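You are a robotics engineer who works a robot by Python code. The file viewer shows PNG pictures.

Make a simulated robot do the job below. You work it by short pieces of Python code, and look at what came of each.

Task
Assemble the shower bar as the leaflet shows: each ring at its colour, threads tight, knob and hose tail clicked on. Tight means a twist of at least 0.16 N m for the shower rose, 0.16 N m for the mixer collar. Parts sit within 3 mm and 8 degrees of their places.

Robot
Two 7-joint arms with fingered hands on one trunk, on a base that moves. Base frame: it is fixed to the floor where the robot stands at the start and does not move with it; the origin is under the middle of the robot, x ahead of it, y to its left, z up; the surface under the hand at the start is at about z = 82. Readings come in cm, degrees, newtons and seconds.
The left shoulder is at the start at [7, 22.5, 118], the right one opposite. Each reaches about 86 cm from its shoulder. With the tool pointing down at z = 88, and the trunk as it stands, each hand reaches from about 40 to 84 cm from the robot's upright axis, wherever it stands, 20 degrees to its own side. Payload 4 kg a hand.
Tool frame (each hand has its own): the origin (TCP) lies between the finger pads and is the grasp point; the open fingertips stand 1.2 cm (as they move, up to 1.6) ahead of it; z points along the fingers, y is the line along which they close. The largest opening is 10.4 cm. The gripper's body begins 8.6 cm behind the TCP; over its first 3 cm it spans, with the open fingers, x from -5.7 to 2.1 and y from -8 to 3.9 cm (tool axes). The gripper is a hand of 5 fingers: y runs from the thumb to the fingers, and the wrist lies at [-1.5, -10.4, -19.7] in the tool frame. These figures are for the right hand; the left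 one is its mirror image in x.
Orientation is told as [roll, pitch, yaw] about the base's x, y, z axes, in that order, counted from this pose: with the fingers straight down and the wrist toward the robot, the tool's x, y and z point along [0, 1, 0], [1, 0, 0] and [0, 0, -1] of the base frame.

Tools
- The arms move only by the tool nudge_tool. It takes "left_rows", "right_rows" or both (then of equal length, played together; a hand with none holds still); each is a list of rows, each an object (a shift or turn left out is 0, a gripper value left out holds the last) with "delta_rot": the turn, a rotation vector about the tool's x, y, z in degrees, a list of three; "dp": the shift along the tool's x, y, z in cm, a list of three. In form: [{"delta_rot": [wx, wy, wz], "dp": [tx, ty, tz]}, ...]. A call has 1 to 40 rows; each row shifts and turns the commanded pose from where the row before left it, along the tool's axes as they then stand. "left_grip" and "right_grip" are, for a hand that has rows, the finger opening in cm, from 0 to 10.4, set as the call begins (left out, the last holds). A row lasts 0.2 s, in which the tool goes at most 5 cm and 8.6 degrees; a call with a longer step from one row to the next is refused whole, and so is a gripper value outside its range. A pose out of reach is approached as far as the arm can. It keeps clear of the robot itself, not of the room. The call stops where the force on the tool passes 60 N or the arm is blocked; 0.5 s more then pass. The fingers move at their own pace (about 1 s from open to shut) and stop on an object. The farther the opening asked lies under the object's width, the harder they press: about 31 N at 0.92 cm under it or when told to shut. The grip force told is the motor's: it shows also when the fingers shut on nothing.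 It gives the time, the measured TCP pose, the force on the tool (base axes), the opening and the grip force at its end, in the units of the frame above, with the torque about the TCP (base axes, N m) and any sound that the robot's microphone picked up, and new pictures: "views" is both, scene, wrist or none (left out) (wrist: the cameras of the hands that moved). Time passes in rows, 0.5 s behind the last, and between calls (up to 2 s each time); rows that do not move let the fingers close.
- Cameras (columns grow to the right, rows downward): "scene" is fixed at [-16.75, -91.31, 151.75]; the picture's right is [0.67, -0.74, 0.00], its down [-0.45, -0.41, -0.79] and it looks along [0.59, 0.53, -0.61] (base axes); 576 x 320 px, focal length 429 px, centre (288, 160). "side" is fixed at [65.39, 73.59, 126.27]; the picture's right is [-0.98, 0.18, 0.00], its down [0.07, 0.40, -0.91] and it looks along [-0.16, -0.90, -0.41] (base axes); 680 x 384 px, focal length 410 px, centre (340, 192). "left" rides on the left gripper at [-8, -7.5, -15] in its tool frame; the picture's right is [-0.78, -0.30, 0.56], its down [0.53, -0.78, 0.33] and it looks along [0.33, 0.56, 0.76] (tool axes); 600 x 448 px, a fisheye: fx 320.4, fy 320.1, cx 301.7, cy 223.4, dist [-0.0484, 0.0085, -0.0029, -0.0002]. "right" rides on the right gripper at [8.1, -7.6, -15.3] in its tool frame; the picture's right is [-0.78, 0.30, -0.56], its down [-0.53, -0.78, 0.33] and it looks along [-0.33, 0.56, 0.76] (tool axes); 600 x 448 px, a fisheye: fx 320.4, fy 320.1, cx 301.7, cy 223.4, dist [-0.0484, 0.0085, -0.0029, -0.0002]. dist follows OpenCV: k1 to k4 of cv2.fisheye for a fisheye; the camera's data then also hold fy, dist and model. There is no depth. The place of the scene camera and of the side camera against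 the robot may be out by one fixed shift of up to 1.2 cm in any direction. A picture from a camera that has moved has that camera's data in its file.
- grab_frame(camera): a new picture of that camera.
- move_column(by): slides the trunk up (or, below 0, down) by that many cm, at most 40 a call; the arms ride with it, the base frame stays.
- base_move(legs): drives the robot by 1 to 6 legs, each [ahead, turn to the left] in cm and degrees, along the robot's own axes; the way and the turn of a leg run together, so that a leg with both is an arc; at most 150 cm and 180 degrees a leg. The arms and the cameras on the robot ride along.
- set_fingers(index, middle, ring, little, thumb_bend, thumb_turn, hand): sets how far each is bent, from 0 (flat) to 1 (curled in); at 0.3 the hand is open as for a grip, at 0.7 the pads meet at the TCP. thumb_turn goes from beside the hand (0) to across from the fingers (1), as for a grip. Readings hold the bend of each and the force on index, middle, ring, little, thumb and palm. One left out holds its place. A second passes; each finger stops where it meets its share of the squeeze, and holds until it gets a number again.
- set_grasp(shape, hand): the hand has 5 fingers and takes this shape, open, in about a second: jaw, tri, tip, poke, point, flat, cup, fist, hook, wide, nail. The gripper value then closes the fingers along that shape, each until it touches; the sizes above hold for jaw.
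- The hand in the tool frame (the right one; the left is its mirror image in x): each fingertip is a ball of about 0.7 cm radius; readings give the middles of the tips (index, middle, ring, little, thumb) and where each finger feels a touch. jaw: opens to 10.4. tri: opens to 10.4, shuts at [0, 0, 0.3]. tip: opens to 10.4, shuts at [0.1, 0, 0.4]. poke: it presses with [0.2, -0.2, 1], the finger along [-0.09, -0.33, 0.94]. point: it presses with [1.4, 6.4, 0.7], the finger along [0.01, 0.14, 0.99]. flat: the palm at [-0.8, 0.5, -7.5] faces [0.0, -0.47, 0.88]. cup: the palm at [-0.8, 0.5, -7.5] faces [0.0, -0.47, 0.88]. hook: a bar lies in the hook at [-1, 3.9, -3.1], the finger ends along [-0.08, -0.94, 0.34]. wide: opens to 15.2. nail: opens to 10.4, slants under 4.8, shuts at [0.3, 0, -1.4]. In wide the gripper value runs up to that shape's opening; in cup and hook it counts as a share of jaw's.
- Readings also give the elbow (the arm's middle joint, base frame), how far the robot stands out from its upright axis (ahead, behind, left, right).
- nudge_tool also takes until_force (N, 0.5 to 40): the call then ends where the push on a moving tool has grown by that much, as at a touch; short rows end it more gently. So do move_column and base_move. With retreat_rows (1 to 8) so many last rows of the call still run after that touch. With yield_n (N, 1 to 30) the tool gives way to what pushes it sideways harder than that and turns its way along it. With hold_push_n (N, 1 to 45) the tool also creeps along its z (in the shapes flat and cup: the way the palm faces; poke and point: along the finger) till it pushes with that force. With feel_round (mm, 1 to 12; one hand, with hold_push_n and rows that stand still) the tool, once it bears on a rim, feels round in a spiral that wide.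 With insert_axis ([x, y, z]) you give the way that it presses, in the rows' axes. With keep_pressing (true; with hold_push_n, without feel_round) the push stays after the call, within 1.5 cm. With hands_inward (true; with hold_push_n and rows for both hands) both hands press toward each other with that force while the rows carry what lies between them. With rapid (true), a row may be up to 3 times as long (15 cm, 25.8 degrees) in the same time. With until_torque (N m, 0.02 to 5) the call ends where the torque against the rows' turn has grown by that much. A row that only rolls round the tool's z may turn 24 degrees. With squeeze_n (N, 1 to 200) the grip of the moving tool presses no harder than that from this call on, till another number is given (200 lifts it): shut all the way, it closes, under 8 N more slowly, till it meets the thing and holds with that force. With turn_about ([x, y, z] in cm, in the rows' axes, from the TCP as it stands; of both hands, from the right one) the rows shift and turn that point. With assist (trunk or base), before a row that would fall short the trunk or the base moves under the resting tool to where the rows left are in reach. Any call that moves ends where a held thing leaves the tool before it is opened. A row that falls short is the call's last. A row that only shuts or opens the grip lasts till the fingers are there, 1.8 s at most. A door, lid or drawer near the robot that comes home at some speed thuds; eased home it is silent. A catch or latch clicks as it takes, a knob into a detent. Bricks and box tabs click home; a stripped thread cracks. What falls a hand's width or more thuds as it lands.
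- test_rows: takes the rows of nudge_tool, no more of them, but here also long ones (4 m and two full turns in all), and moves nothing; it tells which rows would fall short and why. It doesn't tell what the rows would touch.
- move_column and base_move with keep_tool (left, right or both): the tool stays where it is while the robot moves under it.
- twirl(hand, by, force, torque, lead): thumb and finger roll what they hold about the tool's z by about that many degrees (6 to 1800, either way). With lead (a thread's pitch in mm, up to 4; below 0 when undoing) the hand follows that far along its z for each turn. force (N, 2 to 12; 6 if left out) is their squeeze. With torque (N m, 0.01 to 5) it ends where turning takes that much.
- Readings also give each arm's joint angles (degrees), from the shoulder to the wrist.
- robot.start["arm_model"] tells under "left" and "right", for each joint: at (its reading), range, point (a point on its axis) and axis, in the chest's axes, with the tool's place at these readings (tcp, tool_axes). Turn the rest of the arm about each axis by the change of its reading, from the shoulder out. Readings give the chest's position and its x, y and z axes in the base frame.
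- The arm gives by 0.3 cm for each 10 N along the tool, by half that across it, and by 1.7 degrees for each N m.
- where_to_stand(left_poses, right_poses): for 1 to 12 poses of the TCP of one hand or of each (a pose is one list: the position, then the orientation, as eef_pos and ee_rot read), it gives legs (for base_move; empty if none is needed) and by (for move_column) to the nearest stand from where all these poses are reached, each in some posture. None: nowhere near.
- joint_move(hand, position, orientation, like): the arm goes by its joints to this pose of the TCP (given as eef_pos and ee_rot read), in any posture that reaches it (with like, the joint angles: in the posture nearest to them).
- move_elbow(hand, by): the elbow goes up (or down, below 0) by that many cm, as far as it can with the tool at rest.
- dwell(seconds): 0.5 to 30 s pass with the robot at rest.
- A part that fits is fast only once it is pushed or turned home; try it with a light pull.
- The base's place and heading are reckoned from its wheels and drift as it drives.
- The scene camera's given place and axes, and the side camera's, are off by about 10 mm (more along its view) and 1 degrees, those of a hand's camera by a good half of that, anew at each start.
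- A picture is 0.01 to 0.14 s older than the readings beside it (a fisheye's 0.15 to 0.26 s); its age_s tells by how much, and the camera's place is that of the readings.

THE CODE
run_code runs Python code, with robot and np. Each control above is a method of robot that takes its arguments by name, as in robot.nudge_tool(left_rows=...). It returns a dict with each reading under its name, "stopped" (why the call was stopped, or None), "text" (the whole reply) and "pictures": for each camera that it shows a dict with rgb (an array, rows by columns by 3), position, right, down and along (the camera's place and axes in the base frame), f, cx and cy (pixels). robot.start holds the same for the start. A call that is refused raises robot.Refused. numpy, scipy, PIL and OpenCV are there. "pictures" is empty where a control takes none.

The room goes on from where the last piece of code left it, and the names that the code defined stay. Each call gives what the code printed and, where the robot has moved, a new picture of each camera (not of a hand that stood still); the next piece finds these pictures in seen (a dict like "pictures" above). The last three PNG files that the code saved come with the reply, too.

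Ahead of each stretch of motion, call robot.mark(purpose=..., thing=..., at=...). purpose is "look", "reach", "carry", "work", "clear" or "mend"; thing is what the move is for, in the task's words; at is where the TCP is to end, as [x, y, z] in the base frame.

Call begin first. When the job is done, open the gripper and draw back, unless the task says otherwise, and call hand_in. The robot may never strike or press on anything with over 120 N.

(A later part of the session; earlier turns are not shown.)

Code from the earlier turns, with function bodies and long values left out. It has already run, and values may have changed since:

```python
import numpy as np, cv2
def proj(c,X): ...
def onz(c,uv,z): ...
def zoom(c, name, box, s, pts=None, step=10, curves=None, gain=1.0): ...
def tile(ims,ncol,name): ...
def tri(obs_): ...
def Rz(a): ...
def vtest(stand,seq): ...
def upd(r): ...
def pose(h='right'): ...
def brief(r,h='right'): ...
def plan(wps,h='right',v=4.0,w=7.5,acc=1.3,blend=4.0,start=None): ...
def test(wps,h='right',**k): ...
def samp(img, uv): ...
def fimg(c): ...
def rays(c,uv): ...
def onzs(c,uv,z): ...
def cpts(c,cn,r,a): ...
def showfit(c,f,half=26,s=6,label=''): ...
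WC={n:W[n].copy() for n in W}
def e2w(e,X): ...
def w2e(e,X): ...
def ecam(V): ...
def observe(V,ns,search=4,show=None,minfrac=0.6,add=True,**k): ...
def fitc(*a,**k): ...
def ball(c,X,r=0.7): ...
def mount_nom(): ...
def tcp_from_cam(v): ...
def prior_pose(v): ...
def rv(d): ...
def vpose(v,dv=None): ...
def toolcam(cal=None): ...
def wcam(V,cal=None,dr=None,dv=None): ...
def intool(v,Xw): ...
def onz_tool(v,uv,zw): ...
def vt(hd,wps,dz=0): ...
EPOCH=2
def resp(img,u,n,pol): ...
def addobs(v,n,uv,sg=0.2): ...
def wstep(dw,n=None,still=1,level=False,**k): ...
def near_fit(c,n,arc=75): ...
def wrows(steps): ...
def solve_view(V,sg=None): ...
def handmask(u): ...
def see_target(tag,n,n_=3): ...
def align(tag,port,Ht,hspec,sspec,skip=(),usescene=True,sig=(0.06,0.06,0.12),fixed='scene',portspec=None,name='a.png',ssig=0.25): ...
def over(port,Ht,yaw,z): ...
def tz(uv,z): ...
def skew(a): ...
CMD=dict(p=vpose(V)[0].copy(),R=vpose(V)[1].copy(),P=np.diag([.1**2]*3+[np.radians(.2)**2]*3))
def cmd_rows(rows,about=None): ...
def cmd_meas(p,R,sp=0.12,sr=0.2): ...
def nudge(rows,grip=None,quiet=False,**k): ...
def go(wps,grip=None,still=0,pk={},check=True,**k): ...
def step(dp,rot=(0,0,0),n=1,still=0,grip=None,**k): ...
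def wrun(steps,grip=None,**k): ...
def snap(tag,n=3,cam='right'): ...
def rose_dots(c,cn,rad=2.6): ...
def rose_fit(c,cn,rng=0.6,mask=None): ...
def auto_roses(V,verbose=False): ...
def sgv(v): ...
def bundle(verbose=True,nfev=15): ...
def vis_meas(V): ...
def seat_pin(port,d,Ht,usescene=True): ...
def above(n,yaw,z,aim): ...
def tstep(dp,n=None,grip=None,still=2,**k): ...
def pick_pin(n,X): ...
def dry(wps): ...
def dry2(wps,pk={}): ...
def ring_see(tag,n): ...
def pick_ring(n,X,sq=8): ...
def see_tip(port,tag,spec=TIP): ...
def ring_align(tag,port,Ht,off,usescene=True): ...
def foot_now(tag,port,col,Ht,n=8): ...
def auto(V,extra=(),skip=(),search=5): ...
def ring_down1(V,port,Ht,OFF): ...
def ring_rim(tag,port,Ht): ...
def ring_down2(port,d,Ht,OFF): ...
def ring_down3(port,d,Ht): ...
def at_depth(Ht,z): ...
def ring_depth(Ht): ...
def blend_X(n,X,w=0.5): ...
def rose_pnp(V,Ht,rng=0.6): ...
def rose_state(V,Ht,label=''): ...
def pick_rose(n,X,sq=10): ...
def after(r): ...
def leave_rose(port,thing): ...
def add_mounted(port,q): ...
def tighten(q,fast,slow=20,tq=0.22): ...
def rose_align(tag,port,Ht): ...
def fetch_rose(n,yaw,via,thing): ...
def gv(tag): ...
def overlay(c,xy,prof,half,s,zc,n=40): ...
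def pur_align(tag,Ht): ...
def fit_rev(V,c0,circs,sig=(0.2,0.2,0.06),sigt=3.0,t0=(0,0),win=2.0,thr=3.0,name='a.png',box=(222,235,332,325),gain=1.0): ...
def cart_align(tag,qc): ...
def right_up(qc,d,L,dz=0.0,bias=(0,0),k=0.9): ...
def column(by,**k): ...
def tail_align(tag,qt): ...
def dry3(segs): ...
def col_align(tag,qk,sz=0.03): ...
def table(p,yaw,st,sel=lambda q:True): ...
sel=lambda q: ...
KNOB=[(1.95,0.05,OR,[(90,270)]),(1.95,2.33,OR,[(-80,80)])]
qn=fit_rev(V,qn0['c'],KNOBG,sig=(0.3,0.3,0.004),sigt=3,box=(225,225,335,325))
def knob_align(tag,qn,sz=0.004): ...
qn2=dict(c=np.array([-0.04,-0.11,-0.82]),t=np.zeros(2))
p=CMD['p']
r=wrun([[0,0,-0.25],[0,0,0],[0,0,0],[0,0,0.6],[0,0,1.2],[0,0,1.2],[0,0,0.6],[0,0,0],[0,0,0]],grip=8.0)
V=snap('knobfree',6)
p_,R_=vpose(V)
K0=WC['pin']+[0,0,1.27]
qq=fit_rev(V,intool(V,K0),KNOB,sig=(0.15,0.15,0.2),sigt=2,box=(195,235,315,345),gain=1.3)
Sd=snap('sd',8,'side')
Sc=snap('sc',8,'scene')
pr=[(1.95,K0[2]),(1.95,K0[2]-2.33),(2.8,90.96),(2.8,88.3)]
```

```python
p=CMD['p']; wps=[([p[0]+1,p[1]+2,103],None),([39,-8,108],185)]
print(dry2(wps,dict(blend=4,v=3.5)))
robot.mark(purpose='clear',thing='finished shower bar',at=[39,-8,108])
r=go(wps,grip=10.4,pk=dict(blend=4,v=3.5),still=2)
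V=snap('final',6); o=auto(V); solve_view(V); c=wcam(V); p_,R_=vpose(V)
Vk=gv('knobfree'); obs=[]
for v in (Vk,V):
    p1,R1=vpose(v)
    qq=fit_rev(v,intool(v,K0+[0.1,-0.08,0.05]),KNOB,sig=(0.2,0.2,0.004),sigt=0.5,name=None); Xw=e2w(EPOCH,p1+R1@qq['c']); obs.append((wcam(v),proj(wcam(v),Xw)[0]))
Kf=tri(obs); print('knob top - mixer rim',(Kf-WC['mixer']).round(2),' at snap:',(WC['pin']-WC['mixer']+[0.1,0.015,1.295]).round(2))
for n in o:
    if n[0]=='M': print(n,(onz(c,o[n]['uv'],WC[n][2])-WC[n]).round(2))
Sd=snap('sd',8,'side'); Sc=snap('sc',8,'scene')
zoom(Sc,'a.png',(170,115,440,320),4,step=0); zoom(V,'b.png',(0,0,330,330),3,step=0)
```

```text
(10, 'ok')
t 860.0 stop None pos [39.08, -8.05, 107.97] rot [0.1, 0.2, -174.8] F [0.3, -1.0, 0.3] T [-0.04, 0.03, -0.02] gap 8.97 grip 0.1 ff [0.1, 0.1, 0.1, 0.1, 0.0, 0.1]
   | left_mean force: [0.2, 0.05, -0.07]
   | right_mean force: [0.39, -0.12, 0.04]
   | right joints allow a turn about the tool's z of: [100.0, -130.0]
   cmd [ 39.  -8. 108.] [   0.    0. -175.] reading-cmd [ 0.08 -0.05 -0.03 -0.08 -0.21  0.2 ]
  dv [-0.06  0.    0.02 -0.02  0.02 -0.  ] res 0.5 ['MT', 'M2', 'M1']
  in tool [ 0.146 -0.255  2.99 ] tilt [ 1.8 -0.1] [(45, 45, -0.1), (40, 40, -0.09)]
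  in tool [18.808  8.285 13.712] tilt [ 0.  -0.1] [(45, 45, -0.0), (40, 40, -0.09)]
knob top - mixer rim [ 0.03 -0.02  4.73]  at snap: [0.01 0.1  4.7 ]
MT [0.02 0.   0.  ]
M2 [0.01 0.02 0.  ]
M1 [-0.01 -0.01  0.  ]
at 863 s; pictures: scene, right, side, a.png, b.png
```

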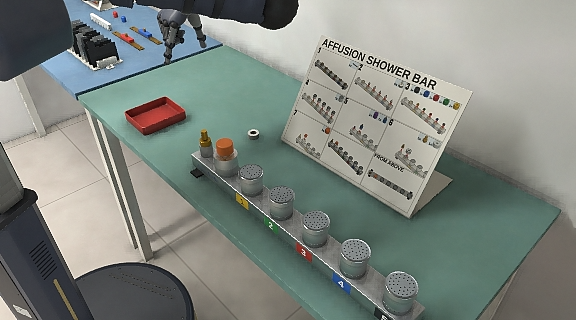

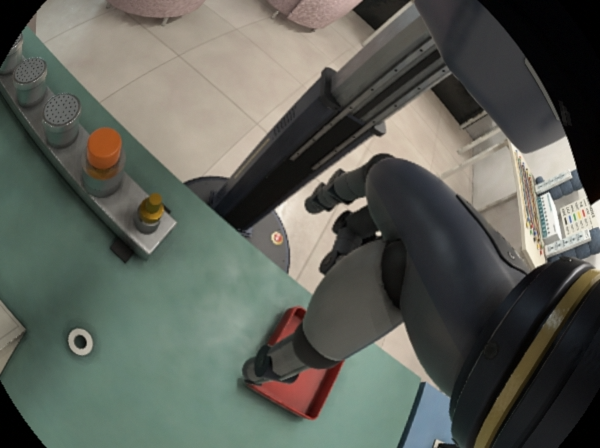

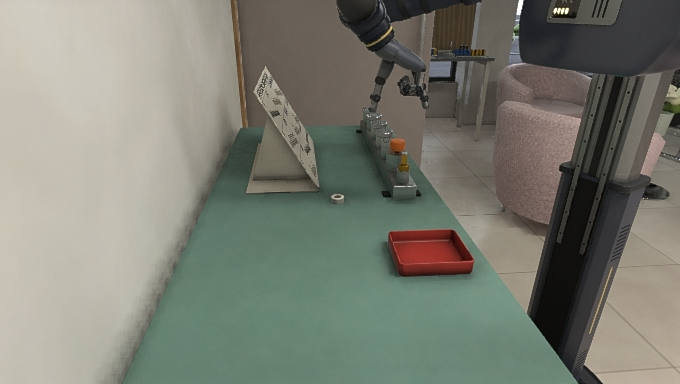

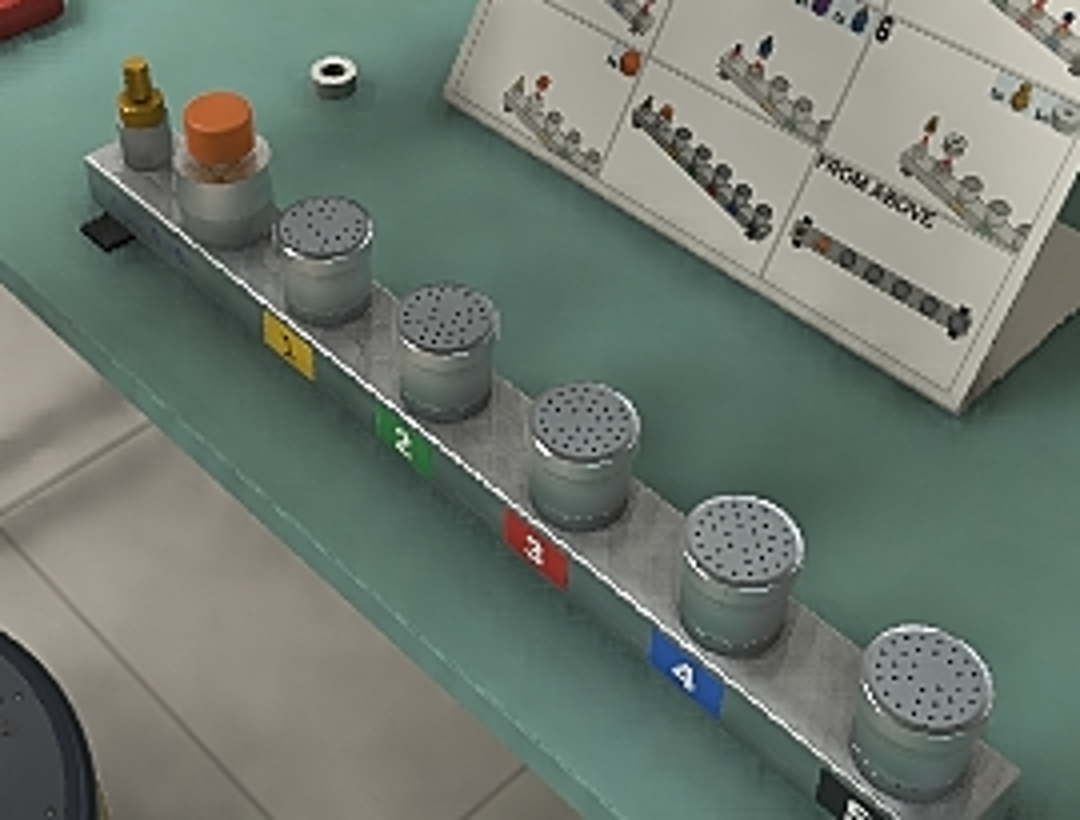

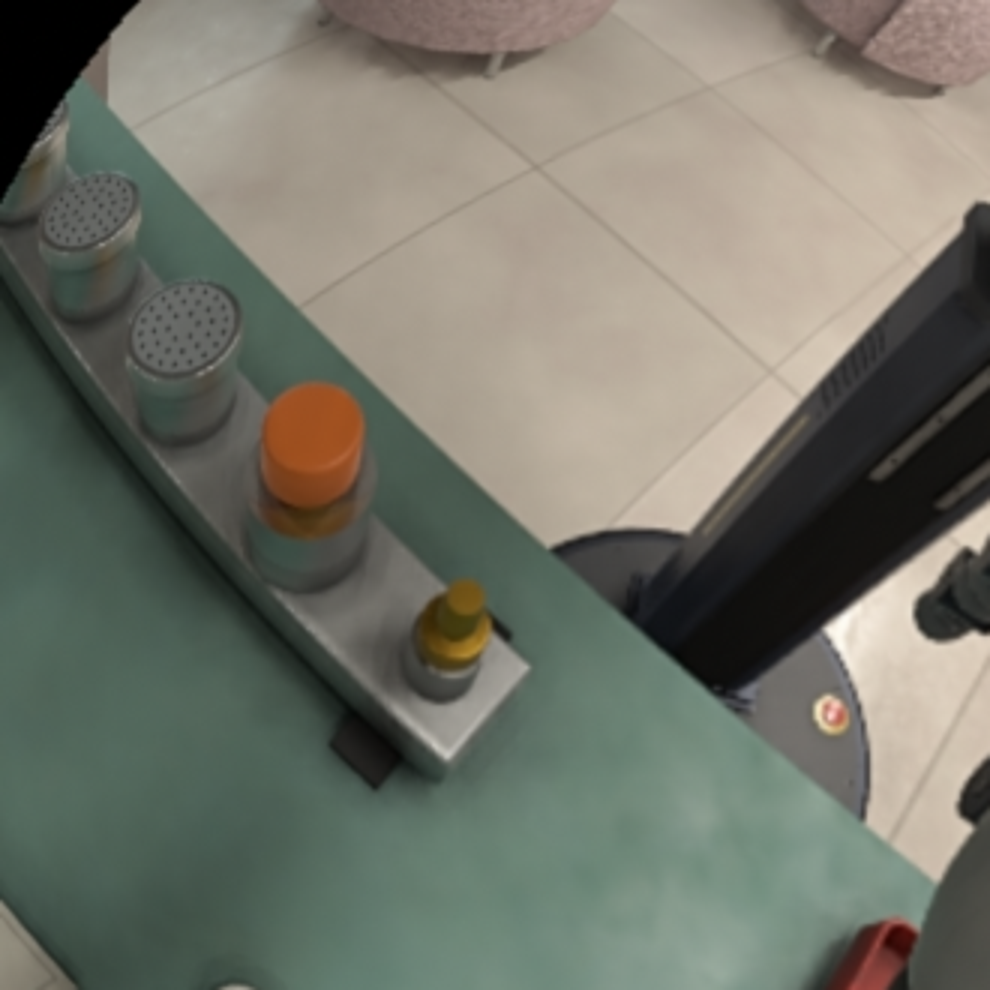

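Request:
hand_in()

```text
Handed in.
```

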